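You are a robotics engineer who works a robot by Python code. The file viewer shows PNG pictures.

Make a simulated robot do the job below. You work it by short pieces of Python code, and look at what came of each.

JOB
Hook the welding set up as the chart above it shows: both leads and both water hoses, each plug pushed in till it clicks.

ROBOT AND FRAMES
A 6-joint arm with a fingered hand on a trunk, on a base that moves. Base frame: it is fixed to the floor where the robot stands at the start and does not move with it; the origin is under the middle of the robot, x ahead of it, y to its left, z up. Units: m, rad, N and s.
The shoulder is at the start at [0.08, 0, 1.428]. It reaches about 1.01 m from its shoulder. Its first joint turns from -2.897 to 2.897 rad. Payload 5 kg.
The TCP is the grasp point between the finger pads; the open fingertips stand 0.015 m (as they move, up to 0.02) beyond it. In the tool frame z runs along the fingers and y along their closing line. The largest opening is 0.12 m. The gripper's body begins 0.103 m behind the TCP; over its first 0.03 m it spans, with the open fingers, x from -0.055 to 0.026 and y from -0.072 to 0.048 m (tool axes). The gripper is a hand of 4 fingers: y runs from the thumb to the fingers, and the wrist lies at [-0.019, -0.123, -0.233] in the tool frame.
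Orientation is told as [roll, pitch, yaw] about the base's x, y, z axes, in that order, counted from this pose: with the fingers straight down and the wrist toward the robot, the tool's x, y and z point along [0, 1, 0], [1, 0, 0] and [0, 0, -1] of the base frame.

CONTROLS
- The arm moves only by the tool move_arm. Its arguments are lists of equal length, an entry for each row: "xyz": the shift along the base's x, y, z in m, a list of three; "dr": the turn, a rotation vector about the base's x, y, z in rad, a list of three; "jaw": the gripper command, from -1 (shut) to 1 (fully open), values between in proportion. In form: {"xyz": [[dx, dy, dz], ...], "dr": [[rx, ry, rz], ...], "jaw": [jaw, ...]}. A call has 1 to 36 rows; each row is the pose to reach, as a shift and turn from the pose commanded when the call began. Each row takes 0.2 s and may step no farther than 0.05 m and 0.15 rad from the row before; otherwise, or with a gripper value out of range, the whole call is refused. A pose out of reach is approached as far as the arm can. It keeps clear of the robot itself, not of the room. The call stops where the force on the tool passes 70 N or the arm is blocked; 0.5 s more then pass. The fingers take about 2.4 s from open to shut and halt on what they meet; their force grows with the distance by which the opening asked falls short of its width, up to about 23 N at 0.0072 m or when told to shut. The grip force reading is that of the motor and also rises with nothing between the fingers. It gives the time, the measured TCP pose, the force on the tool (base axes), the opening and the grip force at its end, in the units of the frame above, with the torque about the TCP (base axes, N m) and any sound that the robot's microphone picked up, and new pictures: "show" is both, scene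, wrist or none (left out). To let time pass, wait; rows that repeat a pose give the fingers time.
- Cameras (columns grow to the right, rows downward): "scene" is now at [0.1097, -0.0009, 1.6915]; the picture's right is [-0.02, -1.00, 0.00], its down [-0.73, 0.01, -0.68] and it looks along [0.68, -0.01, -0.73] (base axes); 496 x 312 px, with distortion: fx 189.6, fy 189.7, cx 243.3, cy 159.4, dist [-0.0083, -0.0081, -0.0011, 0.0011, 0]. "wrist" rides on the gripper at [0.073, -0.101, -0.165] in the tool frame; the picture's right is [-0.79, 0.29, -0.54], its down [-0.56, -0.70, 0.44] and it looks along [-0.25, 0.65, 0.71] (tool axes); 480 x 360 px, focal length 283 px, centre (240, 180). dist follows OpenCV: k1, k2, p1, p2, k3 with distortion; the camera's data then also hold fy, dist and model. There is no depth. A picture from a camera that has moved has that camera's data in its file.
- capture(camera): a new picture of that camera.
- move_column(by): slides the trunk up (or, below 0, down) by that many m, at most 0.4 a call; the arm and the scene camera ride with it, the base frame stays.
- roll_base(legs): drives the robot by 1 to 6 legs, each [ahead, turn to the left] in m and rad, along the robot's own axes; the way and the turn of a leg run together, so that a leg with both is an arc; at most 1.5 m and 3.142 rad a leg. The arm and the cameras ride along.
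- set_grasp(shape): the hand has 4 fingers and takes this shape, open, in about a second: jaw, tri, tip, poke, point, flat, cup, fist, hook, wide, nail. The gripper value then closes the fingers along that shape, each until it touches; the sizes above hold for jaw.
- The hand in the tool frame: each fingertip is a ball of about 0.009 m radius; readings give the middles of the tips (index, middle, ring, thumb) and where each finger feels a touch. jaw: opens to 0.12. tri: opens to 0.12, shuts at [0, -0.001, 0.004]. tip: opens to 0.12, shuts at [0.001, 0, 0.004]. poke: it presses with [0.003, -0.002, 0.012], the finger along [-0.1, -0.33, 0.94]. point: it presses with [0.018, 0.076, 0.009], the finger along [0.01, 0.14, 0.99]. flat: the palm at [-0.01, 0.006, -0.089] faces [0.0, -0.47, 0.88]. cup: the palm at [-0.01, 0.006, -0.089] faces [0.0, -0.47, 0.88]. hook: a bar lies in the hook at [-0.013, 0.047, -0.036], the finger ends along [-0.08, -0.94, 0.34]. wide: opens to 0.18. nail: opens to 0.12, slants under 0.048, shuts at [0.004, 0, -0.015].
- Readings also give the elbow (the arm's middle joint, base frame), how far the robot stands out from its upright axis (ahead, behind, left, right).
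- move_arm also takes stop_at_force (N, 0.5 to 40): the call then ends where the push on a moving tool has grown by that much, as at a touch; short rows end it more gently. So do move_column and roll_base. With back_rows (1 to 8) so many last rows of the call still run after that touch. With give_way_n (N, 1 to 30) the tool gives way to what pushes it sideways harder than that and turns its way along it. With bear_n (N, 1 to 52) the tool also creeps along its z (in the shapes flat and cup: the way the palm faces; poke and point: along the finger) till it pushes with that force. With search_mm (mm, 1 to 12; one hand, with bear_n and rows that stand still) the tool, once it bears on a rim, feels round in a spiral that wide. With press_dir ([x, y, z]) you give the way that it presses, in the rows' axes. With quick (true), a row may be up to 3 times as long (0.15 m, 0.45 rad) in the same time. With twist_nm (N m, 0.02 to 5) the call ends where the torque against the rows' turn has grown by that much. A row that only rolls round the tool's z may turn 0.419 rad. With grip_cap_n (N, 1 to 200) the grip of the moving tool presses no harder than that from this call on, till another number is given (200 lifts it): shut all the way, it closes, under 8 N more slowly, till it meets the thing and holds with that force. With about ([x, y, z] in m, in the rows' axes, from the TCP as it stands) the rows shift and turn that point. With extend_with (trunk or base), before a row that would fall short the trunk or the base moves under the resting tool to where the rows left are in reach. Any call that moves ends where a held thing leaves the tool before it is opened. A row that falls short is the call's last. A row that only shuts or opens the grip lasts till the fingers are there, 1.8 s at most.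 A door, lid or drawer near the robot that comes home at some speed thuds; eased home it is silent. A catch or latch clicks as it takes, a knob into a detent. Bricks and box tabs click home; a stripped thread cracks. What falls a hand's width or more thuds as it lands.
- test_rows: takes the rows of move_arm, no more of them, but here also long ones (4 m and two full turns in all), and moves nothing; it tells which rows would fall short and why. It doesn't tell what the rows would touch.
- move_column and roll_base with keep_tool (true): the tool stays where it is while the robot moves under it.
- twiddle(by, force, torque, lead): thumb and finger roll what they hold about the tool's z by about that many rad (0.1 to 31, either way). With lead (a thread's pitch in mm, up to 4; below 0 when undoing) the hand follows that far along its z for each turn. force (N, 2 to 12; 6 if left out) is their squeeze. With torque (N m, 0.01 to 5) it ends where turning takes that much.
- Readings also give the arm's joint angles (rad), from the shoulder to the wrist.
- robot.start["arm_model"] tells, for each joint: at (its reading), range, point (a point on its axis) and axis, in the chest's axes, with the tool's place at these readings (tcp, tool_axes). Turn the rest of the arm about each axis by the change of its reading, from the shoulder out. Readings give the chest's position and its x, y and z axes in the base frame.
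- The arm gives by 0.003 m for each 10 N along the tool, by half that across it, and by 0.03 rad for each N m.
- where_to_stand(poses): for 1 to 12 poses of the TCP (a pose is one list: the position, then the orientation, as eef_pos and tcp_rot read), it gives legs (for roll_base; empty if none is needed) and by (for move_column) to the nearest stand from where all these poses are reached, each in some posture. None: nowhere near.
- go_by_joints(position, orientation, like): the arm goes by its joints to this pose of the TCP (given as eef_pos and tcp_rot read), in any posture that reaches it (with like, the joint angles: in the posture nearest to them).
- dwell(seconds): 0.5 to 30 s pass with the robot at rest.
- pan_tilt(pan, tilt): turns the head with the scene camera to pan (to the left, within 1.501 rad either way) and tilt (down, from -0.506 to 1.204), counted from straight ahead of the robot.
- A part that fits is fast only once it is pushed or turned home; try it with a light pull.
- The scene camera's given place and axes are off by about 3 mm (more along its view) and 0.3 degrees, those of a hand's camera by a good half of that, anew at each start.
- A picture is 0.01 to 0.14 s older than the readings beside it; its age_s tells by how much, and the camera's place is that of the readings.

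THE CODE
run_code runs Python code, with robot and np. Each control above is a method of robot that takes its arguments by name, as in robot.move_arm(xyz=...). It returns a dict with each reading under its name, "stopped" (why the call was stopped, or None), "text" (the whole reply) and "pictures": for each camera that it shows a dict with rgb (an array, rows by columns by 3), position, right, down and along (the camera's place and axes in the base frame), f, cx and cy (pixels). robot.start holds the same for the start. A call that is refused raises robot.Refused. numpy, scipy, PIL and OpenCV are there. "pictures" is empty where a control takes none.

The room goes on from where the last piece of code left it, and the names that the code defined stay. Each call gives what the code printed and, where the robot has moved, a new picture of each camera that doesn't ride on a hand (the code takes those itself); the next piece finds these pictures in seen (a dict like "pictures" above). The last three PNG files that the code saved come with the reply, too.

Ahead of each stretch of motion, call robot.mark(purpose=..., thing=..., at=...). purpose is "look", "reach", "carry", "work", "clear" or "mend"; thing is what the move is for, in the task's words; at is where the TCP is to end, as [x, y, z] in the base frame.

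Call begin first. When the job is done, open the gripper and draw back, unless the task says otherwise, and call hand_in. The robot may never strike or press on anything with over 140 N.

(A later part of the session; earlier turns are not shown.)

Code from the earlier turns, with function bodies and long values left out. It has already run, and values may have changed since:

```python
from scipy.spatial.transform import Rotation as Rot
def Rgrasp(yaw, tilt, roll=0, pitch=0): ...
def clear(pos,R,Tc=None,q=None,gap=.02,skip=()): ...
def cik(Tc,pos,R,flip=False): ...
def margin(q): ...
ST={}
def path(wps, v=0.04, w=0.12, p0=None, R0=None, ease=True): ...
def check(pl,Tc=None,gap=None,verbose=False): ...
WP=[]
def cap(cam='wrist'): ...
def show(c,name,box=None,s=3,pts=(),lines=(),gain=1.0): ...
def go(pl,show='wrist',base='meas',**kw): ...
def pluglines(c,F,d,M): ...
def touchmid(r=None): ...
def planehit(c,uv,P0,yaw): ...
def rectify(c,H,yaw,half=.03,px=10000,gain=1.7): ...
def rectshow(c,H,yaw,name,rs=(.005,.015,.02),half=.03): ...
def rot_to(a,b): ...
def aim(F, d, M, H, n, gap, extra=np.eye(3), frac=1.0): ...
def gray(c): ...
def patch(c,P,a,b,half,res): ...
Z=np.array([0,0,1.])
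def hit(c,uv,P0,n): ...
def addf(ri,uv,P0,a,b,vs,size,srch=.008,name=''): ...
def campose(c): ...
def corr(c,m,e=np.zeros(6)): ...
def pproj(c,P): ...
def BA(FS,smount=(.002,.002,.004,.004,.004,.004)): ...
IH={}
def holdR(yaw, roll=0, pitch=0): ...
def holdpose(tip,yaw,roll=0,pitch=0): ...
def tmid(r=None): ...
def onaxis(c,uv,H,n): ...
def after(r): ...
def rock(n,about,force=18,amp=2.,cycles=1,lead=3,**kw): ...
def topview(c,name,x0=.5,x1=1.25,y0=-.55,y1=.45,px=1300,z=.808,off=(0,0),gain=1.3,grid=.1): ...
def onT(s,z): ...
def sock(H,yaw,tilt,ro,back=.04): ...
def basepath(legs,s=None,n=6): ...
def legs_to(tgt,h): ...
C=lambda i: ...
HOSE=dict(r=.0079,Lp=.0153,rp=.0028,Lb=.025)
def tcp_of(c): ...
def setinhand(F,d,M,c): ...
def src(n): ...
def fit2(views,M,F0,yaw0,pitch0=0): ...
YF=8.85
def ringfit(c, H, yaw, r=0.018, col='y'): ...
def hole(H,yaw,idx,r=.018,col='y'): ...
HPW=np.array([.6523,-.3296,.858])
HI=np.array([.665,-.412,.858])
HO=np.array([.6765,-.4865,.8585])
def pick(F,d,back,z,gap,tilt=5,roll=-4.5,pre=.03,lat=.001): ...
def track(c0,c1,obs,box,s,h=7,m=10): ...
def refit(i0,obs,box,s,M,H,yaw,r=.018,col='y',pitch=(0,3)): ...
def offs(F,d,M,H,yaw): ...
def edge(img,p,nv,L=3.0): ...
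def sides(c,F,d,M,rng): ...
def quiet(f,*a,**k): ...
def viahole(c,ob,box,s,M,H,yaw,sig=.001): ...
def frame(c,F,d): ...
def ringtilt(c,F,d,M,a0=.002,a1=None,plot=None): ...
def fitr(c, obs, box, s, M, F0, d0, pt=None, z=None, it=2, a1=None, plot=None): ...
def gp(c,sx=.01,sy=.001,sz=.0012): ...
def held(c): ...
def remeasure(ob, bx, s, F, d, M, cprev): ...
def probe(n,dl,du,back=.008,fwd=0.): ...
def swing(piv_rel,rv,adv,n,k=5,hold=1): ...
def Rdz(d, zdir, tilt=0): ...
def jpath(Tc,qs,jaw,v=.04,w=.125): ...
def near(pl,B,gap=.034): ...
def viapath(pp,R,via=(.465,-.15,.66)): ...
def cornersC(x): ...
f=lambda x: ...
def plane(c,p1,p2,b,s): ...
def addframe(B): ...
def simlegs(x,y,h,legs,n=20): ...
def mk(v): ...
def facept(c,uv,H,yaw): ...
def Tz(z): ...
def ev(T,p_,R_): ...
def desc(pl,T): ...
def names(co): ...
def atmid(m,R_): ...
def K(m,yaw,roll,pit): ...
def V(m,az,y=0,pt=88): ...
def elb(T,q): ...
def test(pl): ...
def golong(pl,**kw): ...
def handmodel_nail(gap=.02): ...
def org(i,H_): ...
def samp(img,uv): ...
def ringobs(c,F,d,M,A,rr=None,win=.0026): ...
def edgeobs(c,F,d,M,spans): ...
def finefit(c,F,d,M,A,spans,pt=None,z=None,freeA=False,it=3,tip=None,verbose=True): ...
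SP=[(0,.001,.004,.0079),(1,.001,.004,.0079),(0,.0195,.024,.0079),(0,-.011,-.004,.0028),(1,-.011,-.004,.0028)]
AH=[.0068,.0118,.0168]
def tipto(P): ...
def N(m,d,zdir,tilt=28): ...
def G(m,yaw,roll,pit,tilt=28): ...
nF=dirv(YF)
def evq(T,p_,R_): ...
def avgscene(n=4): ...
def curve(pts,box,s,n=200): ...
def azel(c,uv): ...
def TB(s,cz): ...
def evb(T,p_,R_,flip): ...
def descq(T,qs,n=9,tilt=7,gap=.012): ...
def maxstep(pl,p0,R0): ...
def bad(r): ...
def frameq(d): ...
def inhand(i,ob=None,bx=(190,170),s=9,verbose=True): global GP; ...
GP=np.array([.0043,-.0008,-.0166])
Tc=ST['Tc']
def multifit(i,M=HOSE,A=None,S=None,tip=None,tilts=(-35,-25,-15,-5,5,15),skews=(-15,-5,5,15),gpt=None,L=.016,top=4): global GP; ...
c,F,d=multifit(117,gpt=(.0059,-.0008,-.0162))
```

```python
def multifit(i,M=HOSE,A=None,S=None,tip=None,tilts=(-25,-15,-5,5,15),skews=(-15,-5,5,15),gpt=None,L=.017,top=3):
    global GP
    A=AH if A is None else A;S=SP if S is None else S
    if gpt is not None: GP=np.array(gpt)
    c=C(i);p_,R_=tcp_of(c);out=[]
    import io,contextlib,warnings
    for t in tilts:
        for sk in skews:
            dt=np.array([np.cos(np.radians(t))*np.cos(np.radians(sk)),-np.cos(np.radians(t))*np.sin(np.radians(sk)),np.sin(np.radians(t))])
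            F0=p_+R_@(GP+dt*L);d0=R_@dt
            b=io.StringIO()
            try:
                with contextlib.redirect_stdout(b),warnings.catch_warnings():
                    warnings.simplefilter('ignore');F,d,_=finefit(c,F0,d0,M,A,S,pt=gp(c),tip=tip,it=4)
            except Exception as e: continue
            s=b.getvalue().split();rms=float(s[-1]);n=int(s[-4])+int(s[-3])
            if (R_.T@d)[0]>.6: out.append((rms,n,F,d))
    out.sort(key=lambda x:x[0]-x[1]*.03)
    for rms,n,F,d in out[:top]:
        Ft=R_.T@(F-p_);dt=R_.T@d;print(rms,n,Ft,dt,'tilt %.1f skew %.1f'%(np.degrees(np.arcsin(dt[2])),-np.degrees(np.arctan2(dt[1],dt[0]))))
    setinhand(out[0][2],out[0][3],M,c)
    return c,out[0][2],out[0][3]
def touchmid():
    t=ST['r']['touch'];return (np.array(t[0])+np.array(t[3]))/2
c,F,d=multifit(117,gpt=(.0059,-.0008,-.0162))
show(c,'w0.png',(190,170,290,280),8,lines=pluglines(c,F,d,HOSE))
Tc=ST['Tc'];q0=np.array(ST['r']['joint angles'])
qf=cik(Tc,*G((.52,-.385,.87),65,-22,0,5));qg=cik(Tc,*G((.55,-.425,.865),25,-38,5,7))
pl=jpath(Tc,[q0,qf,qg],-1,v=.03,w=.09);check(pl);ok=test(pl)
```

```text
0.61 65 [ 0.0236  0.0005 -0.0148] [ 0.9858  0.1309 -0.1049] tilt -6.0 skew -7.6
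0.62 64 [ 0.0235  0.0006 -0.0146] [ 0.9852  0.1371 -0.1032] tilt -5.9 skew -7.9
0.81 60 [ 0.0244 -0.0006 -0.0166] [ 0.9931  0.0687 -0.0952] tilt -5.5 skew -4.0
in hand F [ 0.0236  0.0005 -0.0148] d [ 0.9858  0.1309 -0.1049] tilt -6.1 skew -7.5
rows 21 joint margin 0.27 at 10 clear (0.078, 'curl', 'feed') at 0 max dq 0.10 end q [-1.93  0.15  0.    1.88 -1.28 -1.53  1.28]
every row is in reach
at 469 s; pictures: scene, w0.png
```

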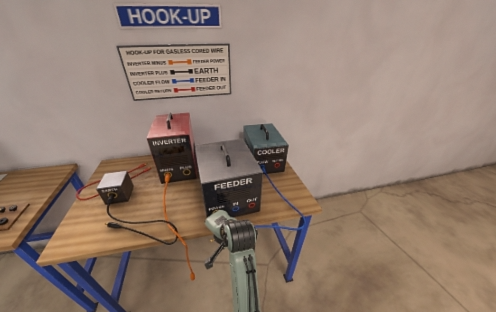

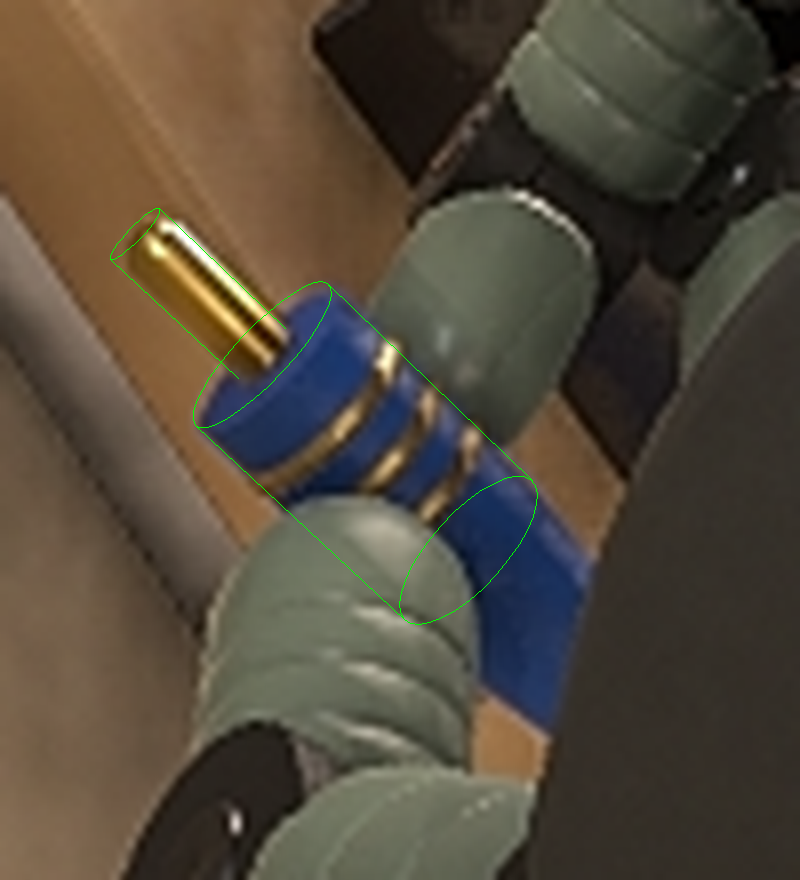

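```python
r=go(pl[:13]);print(r['fingertips'])
c,F,d=multifit(len(WP)-1,gpt=touchmid())
show(c,'w0.png',(190,170,290,280),8,lines=pluglines(c,F,d,HOSE))
print(np.degrees(np.arctan2(d[1],d[0])),np.degrees(np.arcsin(d[2])))
cs=cap('scene');show(cs,'s.png',(150,140,350,300),5)
```

```text
{'stopped': None, 'time': 472.2, 'eef_pos': [0.5277, -0.402, 0.861], 'force': [0.1, 0.5, -0.2], 'torque': [0.01, -0.02, 0.02], 'finger_gap': 0.0088, 'grasp_force': 23.1, 'touch': [[0.0051, 0.0076, -0.0149], None, None, [0.0039, -0.0092, -0.017]], "joints allow a turn about the tool's z of": [1.047, -2.094]}
tips [0.0052, 0.0127, -0.0152] [0.0039, -0.0158, -0.0169] q [-1.768, 0.009, 0.0, 2.272, -0.602, -1.36, 0.646]
err [ 0.0008 -0.0014 -0.0005] [ 0.0933 -0.3007  0.0786]
WP 118
[[0.0052, 0.0127, -0.0152], [-0.011, -0.0033, -0.0694], [-0.0325, -0.005, -0.0781], [0.0039, -0.0158, -0.0169]]
0.51 61 [ 0.0234 -0.0031 -0.0169] [ 0.9939  0.0056 -0.1105] tilt -6.3 skew -0.3
0.95 57 [ 0.0231 -0.0028 -0.016 ] [ 0.9952 -0.0855 -0.0483] tilt -2.8 skew 4.9
1.16 62 [ 0.0227 -0.0021 -0.0149] [ 0.9955 -0.0069 -0.0941] tilt -5.4 skew 0.4
in hand F [ 0.0234 -0.0031 -0.0169] d [ 0.9939  0.0056 -0.1105] tilt -6.3 skew -0.3
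62.55009508961678 12.777031753561753
at 472 s; pictures: scene, w.png, w0.png, s.png
```

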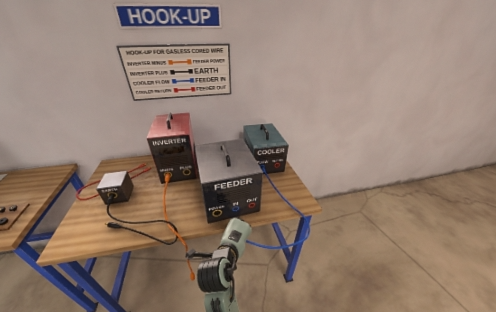

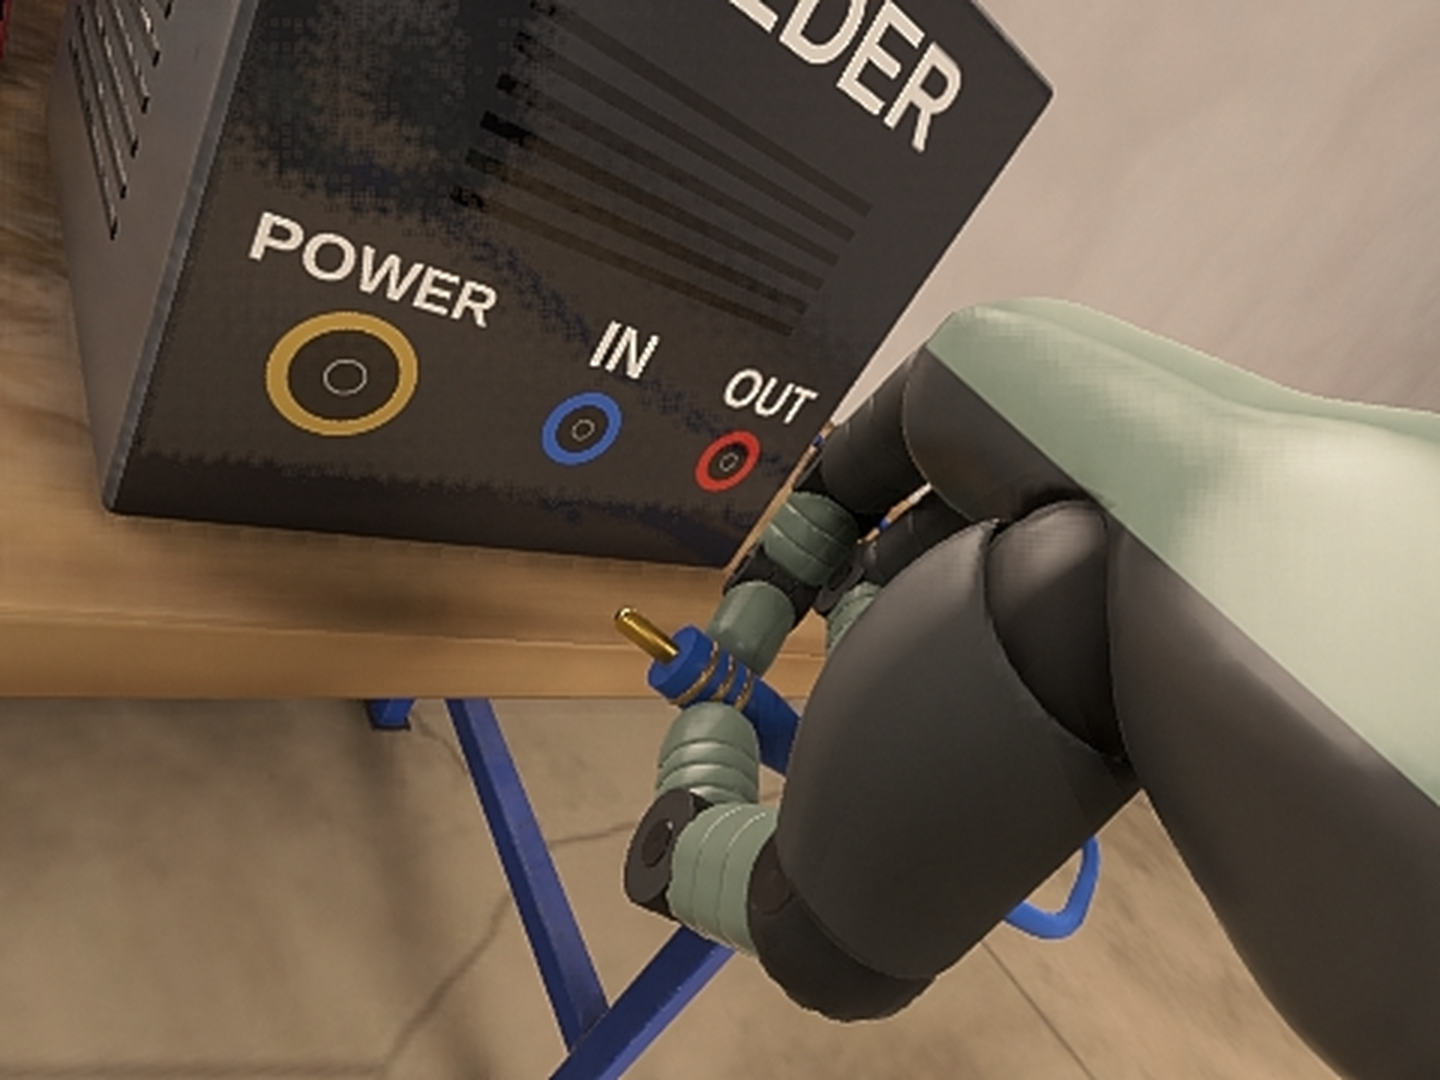

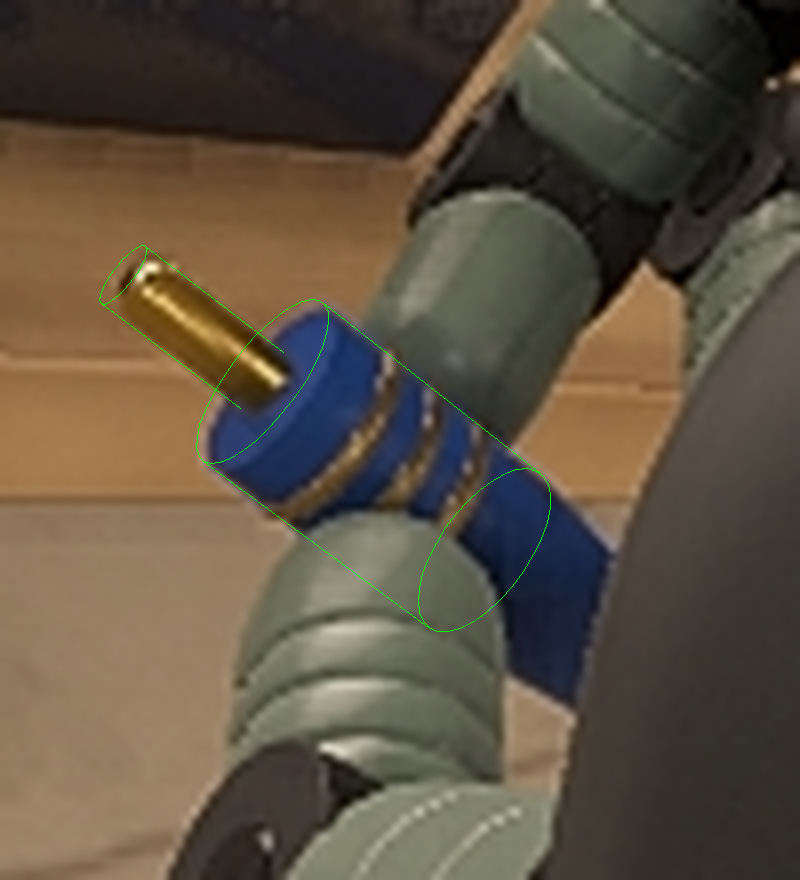

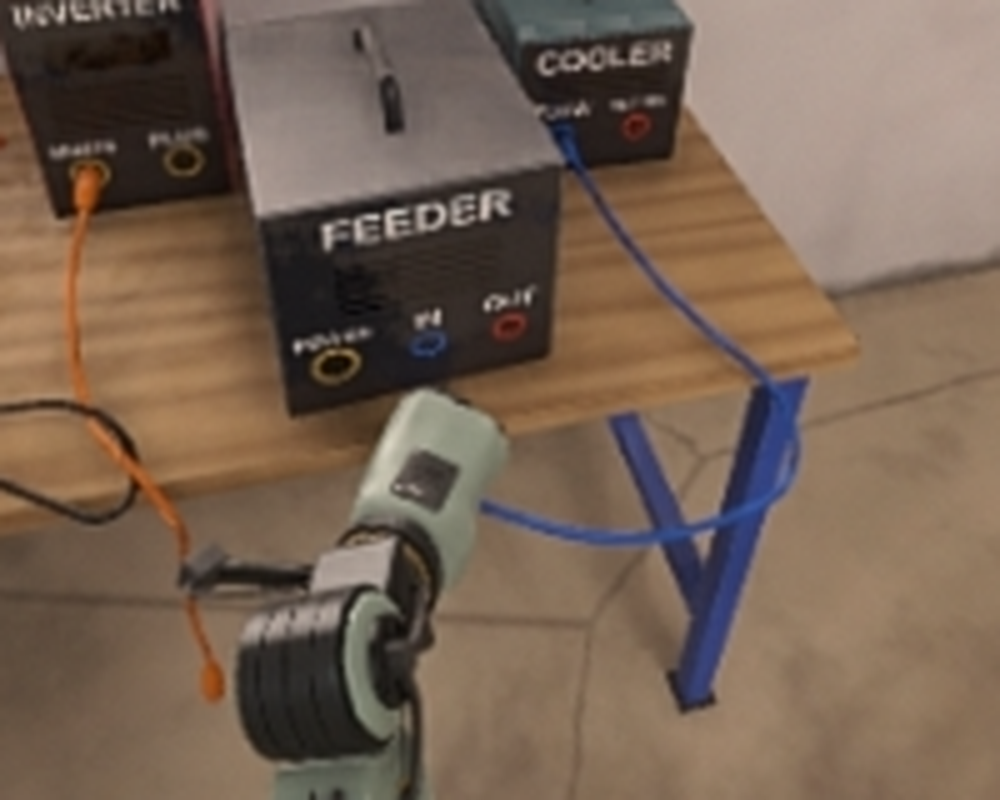

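```python
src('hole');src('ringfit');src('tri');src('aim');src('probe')
c=C(118)
show(c,'w0.png',(70,80,280,190),5,pts=[HPW,HI,HO])
```

```text
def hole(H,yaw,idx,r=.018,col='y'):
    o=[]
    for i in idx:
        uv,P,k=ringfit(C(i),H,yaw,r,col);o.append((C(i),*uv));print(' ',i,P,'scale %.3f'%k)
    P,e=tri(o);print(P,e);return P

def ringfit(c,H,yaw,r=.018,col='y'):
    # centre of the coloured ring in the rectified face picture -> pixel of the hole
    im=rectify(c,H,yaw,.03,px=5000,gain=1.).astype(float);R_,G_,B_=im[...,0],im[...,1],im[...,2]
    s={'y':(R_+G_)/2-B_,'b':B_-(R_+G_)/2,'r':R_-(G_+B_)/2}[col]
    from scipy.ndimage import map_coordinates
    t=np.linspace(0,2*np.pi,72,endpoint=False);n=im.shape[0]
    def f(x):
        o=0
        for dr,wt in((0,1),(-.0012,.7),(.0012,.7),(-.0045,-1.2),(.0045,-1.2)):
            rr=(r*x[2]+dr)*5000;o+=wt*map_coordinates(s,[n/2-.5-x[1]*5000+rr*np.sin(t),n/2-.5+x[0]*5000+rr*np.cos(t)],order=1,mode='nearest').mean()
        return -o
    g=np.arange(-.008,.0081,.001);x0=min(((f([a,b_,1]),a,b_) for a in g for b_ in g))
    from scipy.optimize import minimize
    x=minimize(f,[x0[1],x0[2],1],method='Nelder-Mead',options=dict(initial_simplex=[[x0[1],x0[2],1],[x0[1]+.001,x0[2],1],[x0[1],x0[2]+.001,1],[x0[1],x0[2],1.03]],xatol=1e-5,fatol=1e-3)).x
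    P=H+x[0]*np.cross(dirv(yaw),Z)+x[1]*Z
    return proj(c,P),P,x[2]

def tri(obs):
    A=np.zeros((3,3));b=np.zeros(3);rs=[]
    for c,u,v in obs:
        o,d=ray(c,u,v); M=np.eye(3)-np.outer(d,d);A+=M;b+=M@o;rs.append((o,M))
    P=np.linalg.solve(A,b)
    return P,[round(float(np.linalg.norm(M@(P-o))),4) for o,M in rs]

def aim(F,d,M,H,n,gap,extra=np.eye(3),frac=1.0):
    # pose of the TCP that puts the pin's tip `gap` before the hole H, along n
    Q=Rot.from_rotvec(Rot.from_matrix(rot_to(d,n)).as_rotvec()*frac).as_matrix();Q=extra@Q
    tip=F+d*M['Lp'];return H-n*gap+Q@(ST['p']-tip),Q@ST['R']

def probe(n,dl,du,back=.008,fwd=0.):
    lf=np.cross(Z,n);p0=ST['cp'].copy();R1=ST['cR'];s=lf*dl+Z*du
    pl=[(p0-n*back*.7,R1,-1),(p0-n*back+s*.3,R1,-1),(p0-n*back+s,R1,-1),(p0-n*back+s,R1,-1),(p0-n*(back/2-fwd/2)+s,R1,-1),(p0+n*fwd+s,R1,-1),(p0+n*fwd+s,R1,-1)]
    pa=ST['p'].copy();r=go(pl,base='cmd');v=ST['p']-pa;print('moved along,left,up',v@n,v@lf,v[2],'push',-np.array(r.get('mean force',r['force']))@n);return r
at 472 s; pictures: w0.png
```

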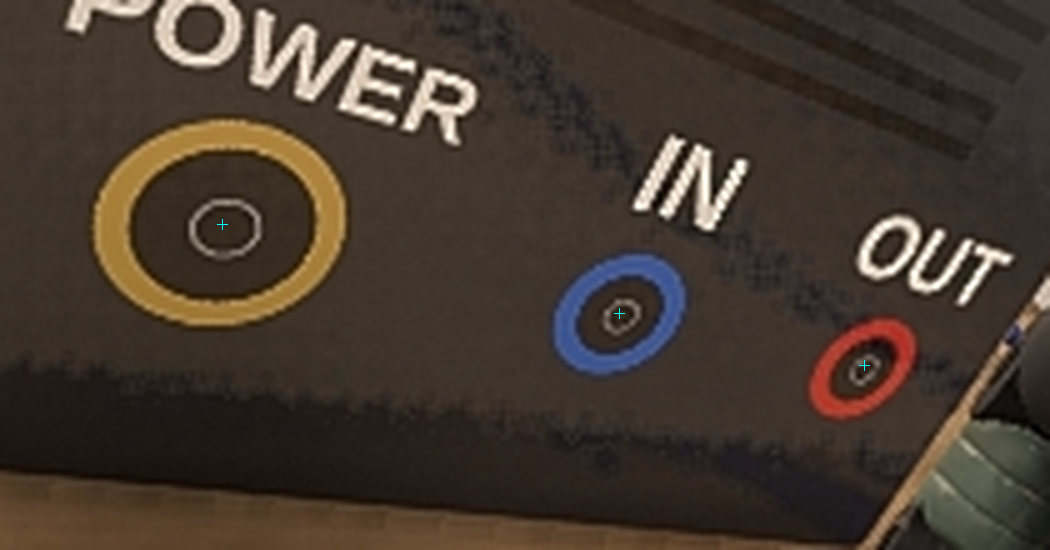

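```python
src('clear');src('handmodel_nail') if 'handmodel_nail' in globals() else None
Tc=ST['Tc']
for tl in(-6,0,5,10,15):
    for rl in(-30,-35,-40,-45,-50):
        R_=Rgrasp(YF,tl,rl,0);p_=HI-nF*.0194-R_@np.array([.004,-.001,-.016])
        q=cik(Tc,p_,R_);print(tl,rl,'%.2f'%margin(q),clear(p_,R_,Tc,q,gap=.02)[:3])
```

```text
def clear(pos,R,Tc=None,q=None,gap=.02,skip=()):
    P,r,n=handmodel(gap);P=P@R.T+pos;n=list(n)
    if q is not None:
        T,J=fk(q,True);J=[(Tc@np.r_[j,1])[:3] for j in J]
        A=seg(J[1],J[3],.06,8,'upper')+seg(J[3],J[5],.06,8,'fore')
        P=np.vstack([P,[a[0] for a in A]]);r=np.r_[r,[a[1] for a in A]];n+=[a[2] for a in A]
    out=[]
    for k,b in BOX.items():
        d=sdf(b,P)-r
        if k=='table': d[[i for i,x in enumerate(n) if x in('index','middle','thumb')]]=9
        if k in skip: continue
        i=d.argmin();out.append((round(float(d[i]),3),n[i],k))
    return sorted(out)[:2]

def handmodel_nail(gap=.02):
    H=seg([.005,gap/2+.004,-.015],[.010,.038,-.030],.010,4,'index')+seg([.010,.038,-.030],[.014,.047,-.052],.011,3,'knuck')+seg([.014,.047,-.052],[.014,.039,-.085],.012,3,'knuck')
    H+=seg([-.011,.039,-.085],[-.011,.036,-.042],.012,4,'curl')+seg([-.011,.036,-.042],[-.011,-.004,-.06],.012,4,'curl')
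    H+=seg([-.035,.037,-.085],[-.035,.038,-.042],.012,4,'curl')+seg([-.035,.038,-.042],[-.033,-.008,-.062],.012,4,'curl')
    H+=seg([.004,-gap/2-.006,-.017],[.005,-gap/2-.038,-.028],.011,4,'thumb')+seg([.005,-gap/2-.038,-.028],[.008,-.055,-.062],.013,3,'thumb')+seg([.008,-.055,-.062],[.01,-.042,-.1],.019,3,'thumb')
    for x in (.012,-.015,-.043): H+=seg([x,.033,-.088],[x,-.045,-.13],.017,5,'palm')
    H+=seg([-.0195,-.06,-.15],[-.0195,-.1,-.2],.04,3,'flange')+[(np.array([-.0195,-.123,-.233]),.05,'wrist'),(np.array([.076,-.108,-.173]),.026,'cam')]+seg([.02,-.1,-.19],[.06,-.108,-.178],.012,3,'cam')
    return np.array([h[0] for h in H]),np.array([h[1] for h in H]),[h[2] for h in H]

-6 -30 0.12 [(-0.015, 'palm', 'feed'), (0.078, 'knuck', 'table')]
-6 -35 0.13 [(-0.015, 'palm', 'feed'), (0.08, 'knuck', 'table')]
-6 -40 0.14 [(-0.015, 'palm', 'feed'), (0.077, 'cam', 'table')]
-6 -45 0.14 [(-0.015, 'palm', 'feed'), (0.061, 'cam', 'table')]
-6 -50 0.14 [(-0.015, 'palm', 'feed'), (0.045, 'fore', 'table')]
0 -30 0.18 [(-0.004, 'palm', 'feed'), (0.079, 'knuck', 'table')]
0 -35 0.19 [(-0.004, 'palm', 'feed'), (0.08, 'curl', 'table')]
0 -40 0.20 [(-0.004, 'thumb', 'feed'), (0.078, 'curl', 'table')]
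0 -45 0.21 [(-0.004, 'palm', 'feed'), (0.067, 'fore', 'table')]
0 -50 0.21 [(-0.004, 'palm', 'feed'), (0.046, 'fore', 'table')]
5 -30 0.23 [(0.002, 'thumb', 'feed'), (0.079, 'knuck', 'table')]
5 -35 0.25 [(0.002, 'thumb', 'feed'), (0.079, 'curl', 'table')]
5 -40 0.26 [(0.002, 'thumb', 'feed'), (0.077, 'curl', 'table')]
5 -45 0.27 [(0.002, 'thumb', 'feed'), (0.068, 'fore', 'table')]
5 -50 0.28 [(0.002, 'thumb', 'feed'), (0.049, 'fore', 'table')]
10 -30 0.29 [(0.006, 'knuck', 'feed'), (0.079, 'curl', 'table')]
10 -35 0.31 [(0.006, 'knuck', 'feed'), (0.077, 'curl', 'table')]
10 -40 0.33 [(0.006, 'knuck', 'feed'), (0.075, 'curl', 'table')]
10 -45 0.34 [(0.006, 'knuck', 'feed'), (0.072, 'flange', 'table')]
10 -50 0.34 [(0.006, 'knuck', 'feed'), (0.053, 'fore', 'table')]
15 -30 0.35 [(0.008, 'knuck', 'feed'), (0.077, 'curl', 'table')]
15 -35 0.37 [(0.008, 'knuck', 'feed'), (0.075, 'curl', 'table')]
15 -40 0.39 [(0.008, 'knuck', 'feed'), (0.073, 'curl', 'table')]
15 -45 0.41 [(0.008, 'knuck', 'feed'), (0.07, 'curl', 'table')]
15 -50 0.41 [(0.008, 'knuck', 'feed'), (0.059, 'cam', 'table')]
at 472 s; pictures: none, as the robot has not moved
```

```python
def Pm(m,R_,g=None): g=GP if g is None else g;return np.array(m)-R_@g,R_
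Tc=ST['Tc'];q0=np.array(ST['r']['joint angles'])
qg=cik(Tc,*G((.555,-.425,.862),28,-37,2,4))
qh=cik(Tc,*Pm(HI-nF*(.034+.03)-Z*.003,Rgrasp(YF,2,-40,0)))
pl=jpath(Tc,[q0,qg,qh],-1,v=.025,w=.09);check(pl);ok=test(pl)
if ok:
    r=go(pl+[pl[-1]]);print(r['fingertips'])
    c,F,d=multifit(len(WP)-1,gpt=touchmid())
    show(c,'w0.png',(150,140,290,280),6,lines=pluglines(c,F,d,HOSE),pts=[HI])
    print(np.degrees(np.arctan2(d[1],d[0])),np.degrees(np.arcsin(d[2])),offs(F,d,HOSE,HI,YF))
    cs=cap('scene');show(cs,'s.png',(150,140,350,300),5)
```

```text
rows 13 joint margin 0.20 at 12 clear (0.031, 'cam', 'feed') at 12 max dq 0.12 end q [-1.92  0.49  0.    1.34 -1.39 -1.81  1.39]
every row is in reach
{'stopped': None, 'time': 475.5, 'eef_pos': [0.5985, -0.4322, 0.8435], 'force': [-0.7, 0.0, 0.6], 'torque': [0.01, -0.02, 0.07], 'finger_gap': 0.0095, 'grasp_force': 22.7, 'touch': [[0.008, 0.0061, -0.0159], None, None, [0.005, -0.0101, -0.0171]], "joints allow a turn about the tool's z of": [0.349, -2.793]}
tips [0.0094, 0.0121, -0.0167] [0.0039, -0.0158, -0.0169] q [-1.918, 0.49, 0.0, 1.346, -1.395, -1.813, 1.372]
err [-0.0008  0.0011  0.0002] [0.18   0.36   0.1155]
WP 119
[[0.0094, 0.0121, -0.0167], [-0.011, -0.0033, -0.0694], [-0.0325, -0.005, -0.0781], [0.0039, -0.0158, -0.0169]]
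0.5 46 [ 0.024  -0.0061 -0.0175] [ 0.964  -0.1959 -0.1797] tilt -10.4 skew 11.5
0.58 48 [ 0.024  -0.0062 -0.0177] [ 0.9652 -0.1952 -0.1741] tilt -10.0 skew 11.4
0.65 47 [ 0.0244 -0.0066 -0.0185] [ 0.9581 -0.2225 -0.1806] tilt -10.4 skew 13.1
in hand F [ 0.024  -0.0061 -0.0175] d [ 0.964  -0.1959 -0.1797] tilt -10.6 skew 11.3
25.597253771276236 1.7839418743346571 [-0.0321  0.0106 -0.0035]
at 475 s; pictures: scene, w.png, w0.png, s.png
```

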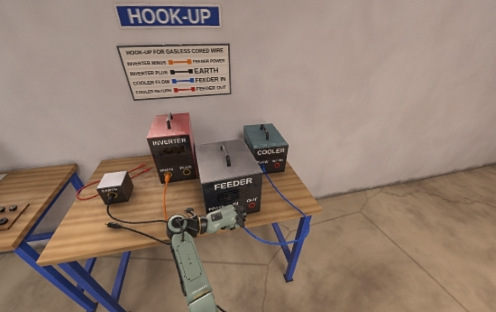

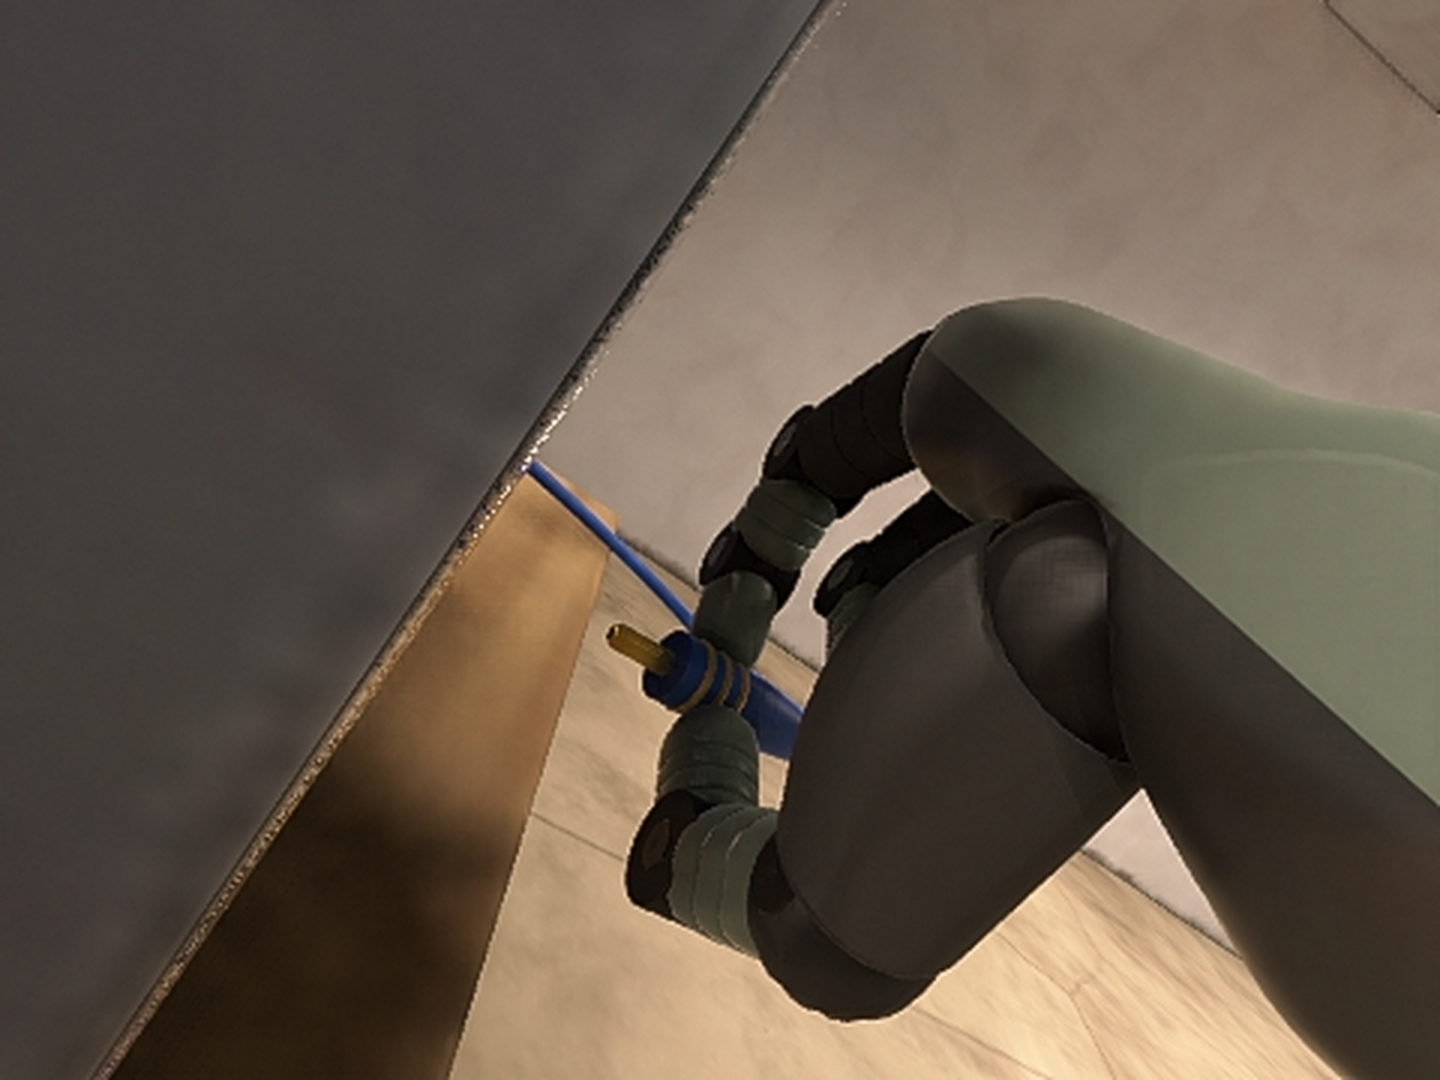

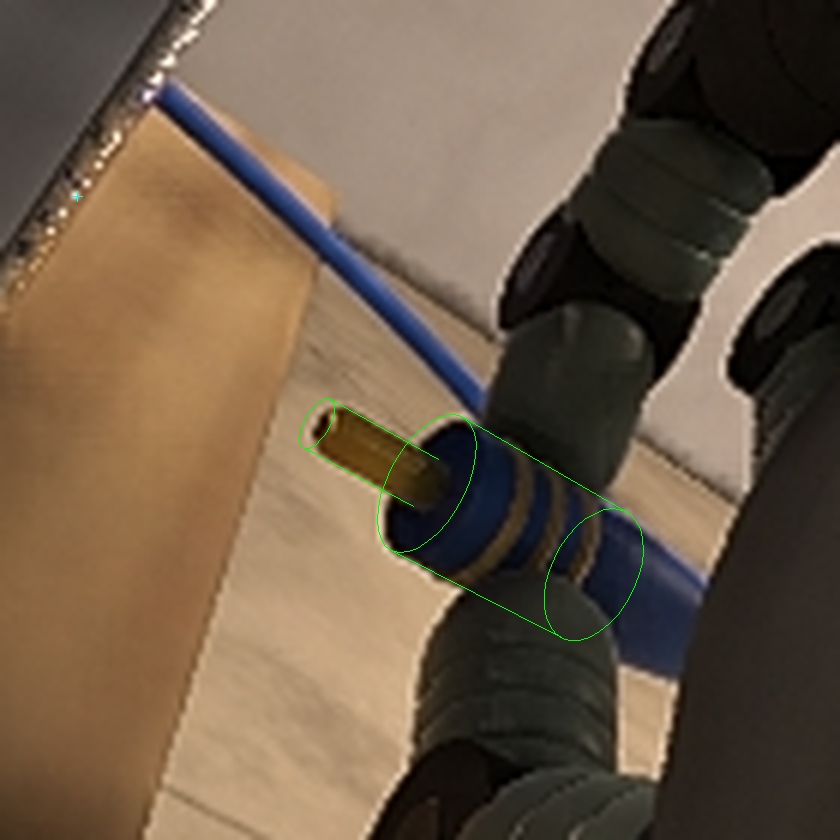

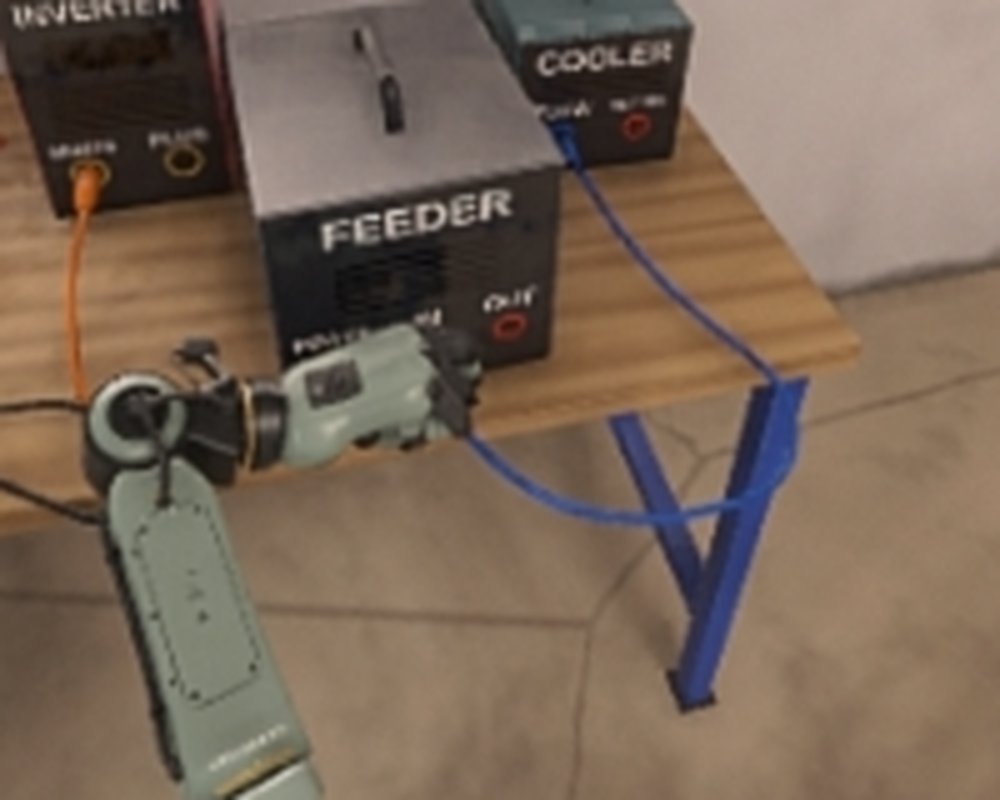

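```python
Tc=ST['Tc']
def Rsk(yaw,tl,rl,sk): return Rgrasp(yaw,tl,rl,0)@Rot.from_euler('z',sk,degrees=True).as_matrix()
tipT=IH['F']+IH['d']*HOSE['Lp'];print(tipT)
def ang(d): return np.degrees(np.arctan2(d[1],d[0])).round(1),np.degrees(np.arcsin(d[2])).round(1)
for rl in(-35,-40,-45):
  for tl in(-4,-2,0,2):
    for sk in(12,):
        R_=Rsk(YF,tl,rl,sk);o=[]
        for gap in(.028,0,-.005):
            p_=HI-nF*gap-R_@tipT;q=cik(Tc,p_,R_);o.append((round(margin(q),2),clear(p_,R_,Tc,q,gap=.02)[0]))
        print(rl,tl,sk,ang(R_@IH['d']),o)
for tl in(5,8,10,14):
  for sk in(0,6,12):
    R_=Rsk(YF,tl,-40,sk);p_=HI-nF*.0185-R_@GP;q=cik(Tc,p_,R_);print('home',tl,sk,round(margin(q),2),clear(p_,R_,Tc,q,gap=.02))
```

```text
[ 0.0381 -0.009  -0.0202]
-35 -4 12 (np.float64(12.1), np.float64(5.5)) [(0.01, (0.004, 'cam', 'feed')), (0.04, (-0.005, 'palm', 'feed')), (0.04, (-0.01, 'palm', 'feed'))]
-35 -2 12 (np.float64(13.2), np.float64(7.1)) [(0.03, (0.005, 'cam', 'feed')), (0.06, (-0.001, 'palm', 'feed')), (0.07, (-0.006, 'palm', 'feed'))]
-35 0 12 (np.float64(14.4), np.float64(8.8)) [(0.06, (0.007, 'cam', 'feed')), (0.08, (0.003, 'thumb', 'feed')), (0.09, (-0.002, 'thumb', 'feed'))]
-35 2 12 (np.float64(15.6), np.float64(10.4)) [(0.08, (0.008, 'cam', 'feed')), (0.1, (0.004, 'thumb', 'feed')), (0.11, (-0.001, 'thumb', 'feed'))]
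-40 -4 12 (np.float64(12.6), np.float64(5.2)) [(0.02, (0.01, 'cam', 'feed')), (0.05, (-0.005, 'palm', 'feed')), (0.05, (-0.01, 'palm', 'feed'))]
-40 -2 12 (np.float64(13.9), np.float64(6.7)) [(0.05, (0.011, 'cam', 'feed')), (0.07, (-0.001, 'palm', 'feed')), (0.07, (-0.006, 'palm', 'feed'))]
-40 0 12 (np.float64(15.2), np.float64(8.2)) [(0.07, (0.012, 'cam', 'feed')), (0.09, (0.003, 'thumb', 'feed')), (0.1, (-0.002, 'thumb', 'feed'))]
-40 2 12 (np.float64(16.5), np.float64(9.8)) [(0.09, (0.014, 'cam', 'feed')), (0.12, (0.004, 'thumb', 'feed')), (0.12, (-0.001, 'thumb', 'feed'))]
-45 -4 12 (np.float64(13.0), np.float64(4.8)) [(0.03, (0.014, 'cam', 'feed')), (0.05, (-0.005, 'palm', 'feed')), (0.06, (-0.01, 'palm', 'feed'))]
-45 -2 12 (np.float64(14.4), np.float64(6.3)) [(0.05, (0.016, 'cam', 'feed')), (0.07, (-0.001, 'palm', 'feed')), (0.08, (-0.006, 'palm', 'feed'))]
-45 0 12 (np.float64(15.9), np.float64(7.7)) [(0.08, (0.017, 'cam', 'feed')), (0.1, (0.003, 'thumb', 'feed')), (0.1, (-0.002, 'thumb', 'feed'))]
-45 2 12 (np.float64(17.3), np.float64(9.1)) [(0.1, (0.018, 'cam', 'feed')), (0.12, (0.004, 'thumb', 'feed')), (0.13, (-0.001, 'thumb', 'feed'))]
home 5 0 0.26 [(0.004, 'thumb', 'feed'), (0.077, 'curl', 'table')]
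home 5 6 0.21 [(-0.002, 'thumb', 'feed'), (0.074, 'curl', 'table')]
home 5 12 0.15 [(-0.007, 'thumb', 'feed'), (0.072, 'curl', 'table')]
home 8 0 0.3 [(0.006, 'knuck', 'feed'), (0.076, 'curl', 'table')]
home 8 6 0.24 [(0.001, 'thumb', 'feed'), (0.073, 'curl', 'table')]
home 8 12 0.19 [(-0.005, 'thumb', 'feed'), (0.071, 'curl', 'table')]
home 10 0 0.33 [(0.007, 'knuck', 'feed'), (0.075, 'curl', 'table')]
home 10 6 0.27 [(0.002, 'thumb', 'feed'), (0.072, 'curl', 'table')]
home 10 12 0.21 [(-0.003, 'thumb', 'feed'), (0.07, 'curl', 'table')]
home 14 0 0.38 [(0.009, 'knuck', 'feed'), (0.073, 'curl', 'table')]
home 14 6 0.32 [(0.006, 'thumb', 'feed'), (0.071, 'curl', 'table')]
home 14 12 0.26 [(0.0, 'thumb', 'feed'), (0.068, 'curl', 'table')]
at 475 s; pictures: none, as the robot has not moved
```

```python
for H,col,r_ in((HPW,'y',.0176),(HI,'b',.0125),(HO,'r',.0125)):
    uv,P,k=ringfit(C(118),H,YF,r_,col);print(P,(P-H)*1000,k)
uv,HI2,k=ringfit(C(118),HI,YF,.0125,'b')
c=C(119);print(c['position'],(c['position']-HI)@nF)
FL=np.array([.6473,-.2853,.8]);FR=np.array([.685,-.528,.8])
show(c,'w0.png',(20,0,300,360),3,lines=[[FL,FL+Z*.238],[FR,FR+Z*.238],[FL,FR]],pts=[HI,HPW,HO],gain=1.6)
```

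```text
[ 0.6524 -0.3302  0.8575] [ 0.0953 -0.6121 -0.4777] 1.001554799853613
[ 0.6651 -0.4125  0.8576] [ 0.0811 -0.521  -0.4282] 1.0048327702211814
[ 0.6766 -0.4868  0.8576] [ 0.0528 -0.3388 -0.9446] 0.9989985065726226
[ 0.6369 -0.2396  0.9059] -0.0012249405527524277
at 475 s; pictures: w0.png
```

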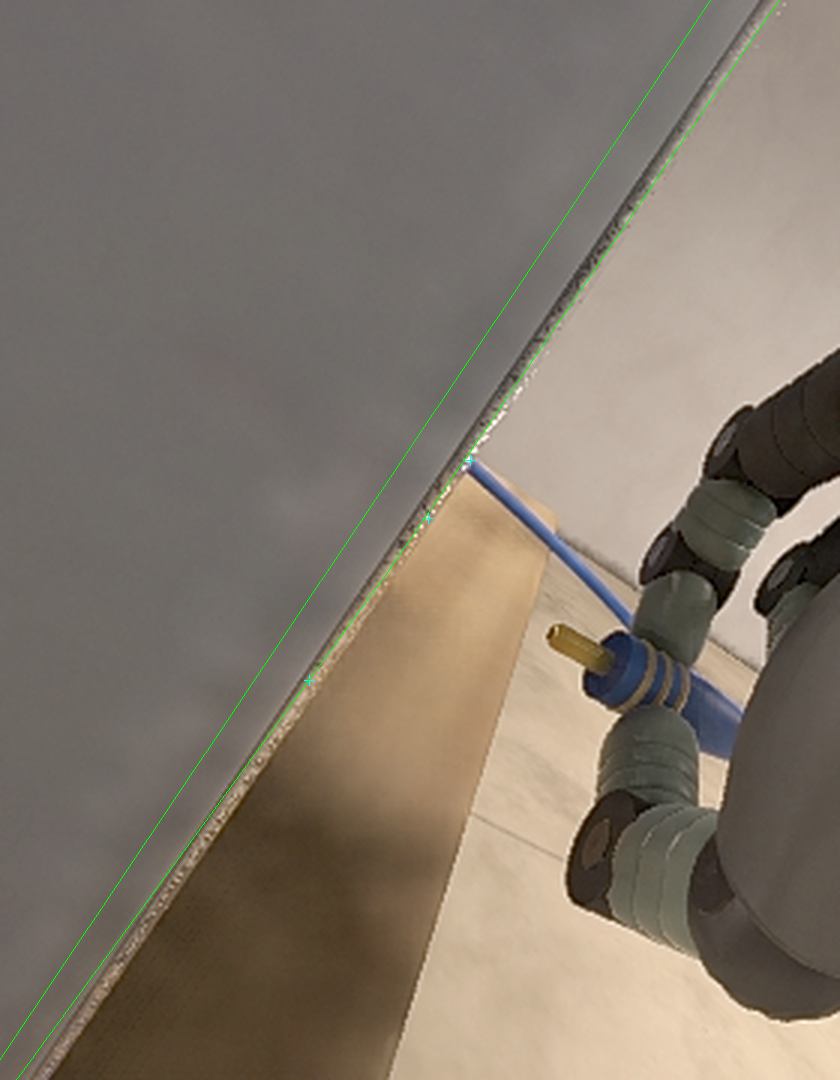

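```python
HI=np.array([.6651,-.4123,.8577])
robot.mark(purpose='work',thing='blue water hose plug into FEEDER IN',at=[0.645,-0.426,0.845])
R1=Rsk(YF,1.5,-42,6);d1=R1@IH['d'];print(ang(d1))
dd=(d1+nF);dd/=np.linalg.norm(dd)
p1=HI-dd*.028-R1@tipT
pl=path([(p1,R1,-1)],v=.006,w=.04);pl+=[pl[-1]];check(pl)
r=go(pl,base='meas');print(r['fingertips'])
c,F,d=multifit(len(WP)-1,gpt=touchmid())
show(c,'w0.png',(150,140,290,280),6,lines=pluglines(c,F,d,HOSE),pts=[HI],gain=1.4)
print(ang(d),offs(F,d,HOSE,HI,YF))
```

```text
(np.float64(20.9), np.float64(5.1))
rows 6 joint margin 0.16 at 4 clear (0.016, 'cam', 'feed') at 4 max dq 0.04 end q [-1.9   0.53  0.    1.25 -1.42 -1.85  1.5 ]
{'stopped': None, 'time': 476.7, 'eef_pos': [0.6034, -0.4423, 0.8443], 'force': [0.3, 0.4, 0.5], 'torque': [-0.04, -0.03, 0.03], 'finger_gap': 0.0096, 'grasp_force': 23.2, 'touch': [[0.0082, 0.0059, -0.0158], None, None, [0.0066, -0.0101, -0.0161]], "joints allow a turn about the tool's z of": [0.175, -2.793]}
tips [0.0094, 0.0121, -0.0167] [0.0047, -0.0173, -0.0172] q [-1.902, 0.536, 0.0, 1.237, -1.428, -1.859, 1.503]
err [0.0004 0.0007 0.0003] [-0.093   0.1113 -0.5898]
WP 120
[[0.0094, 0.0121, -0.0167], [-0.011, -0.0033, -0.0694], [-0.0325, -0.005, -0.0781], [0.0047, -0.0173, -0.0172]]
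0.0 0 [-0.4781  0.4099  0.4676] [ 0.6072 -0.5154 -0.6047] tilt -37.2 skew 40.3
0.0 0 [-0.524   0.4079  0.4811] [ 0.6363 -0.491  -0.5951] tilt -36.5 skew 37.7
0.0 0 [-0.0282  0.0028 -0.0215] [ 0.9791 -0.134   0.1528] tilt 8.8 skew 7.8
in hand F [-0.4781  0.4099  0.4676] d [ 0.6072 -0.5154 -0.6047] tilt -44.9 skew 31.0
(np.float64(57.8), np.float64(9.1)) [-0.5679 -0.5941 -0.1271]
at 477 s; pictures: scene, w.png, w0.png
```

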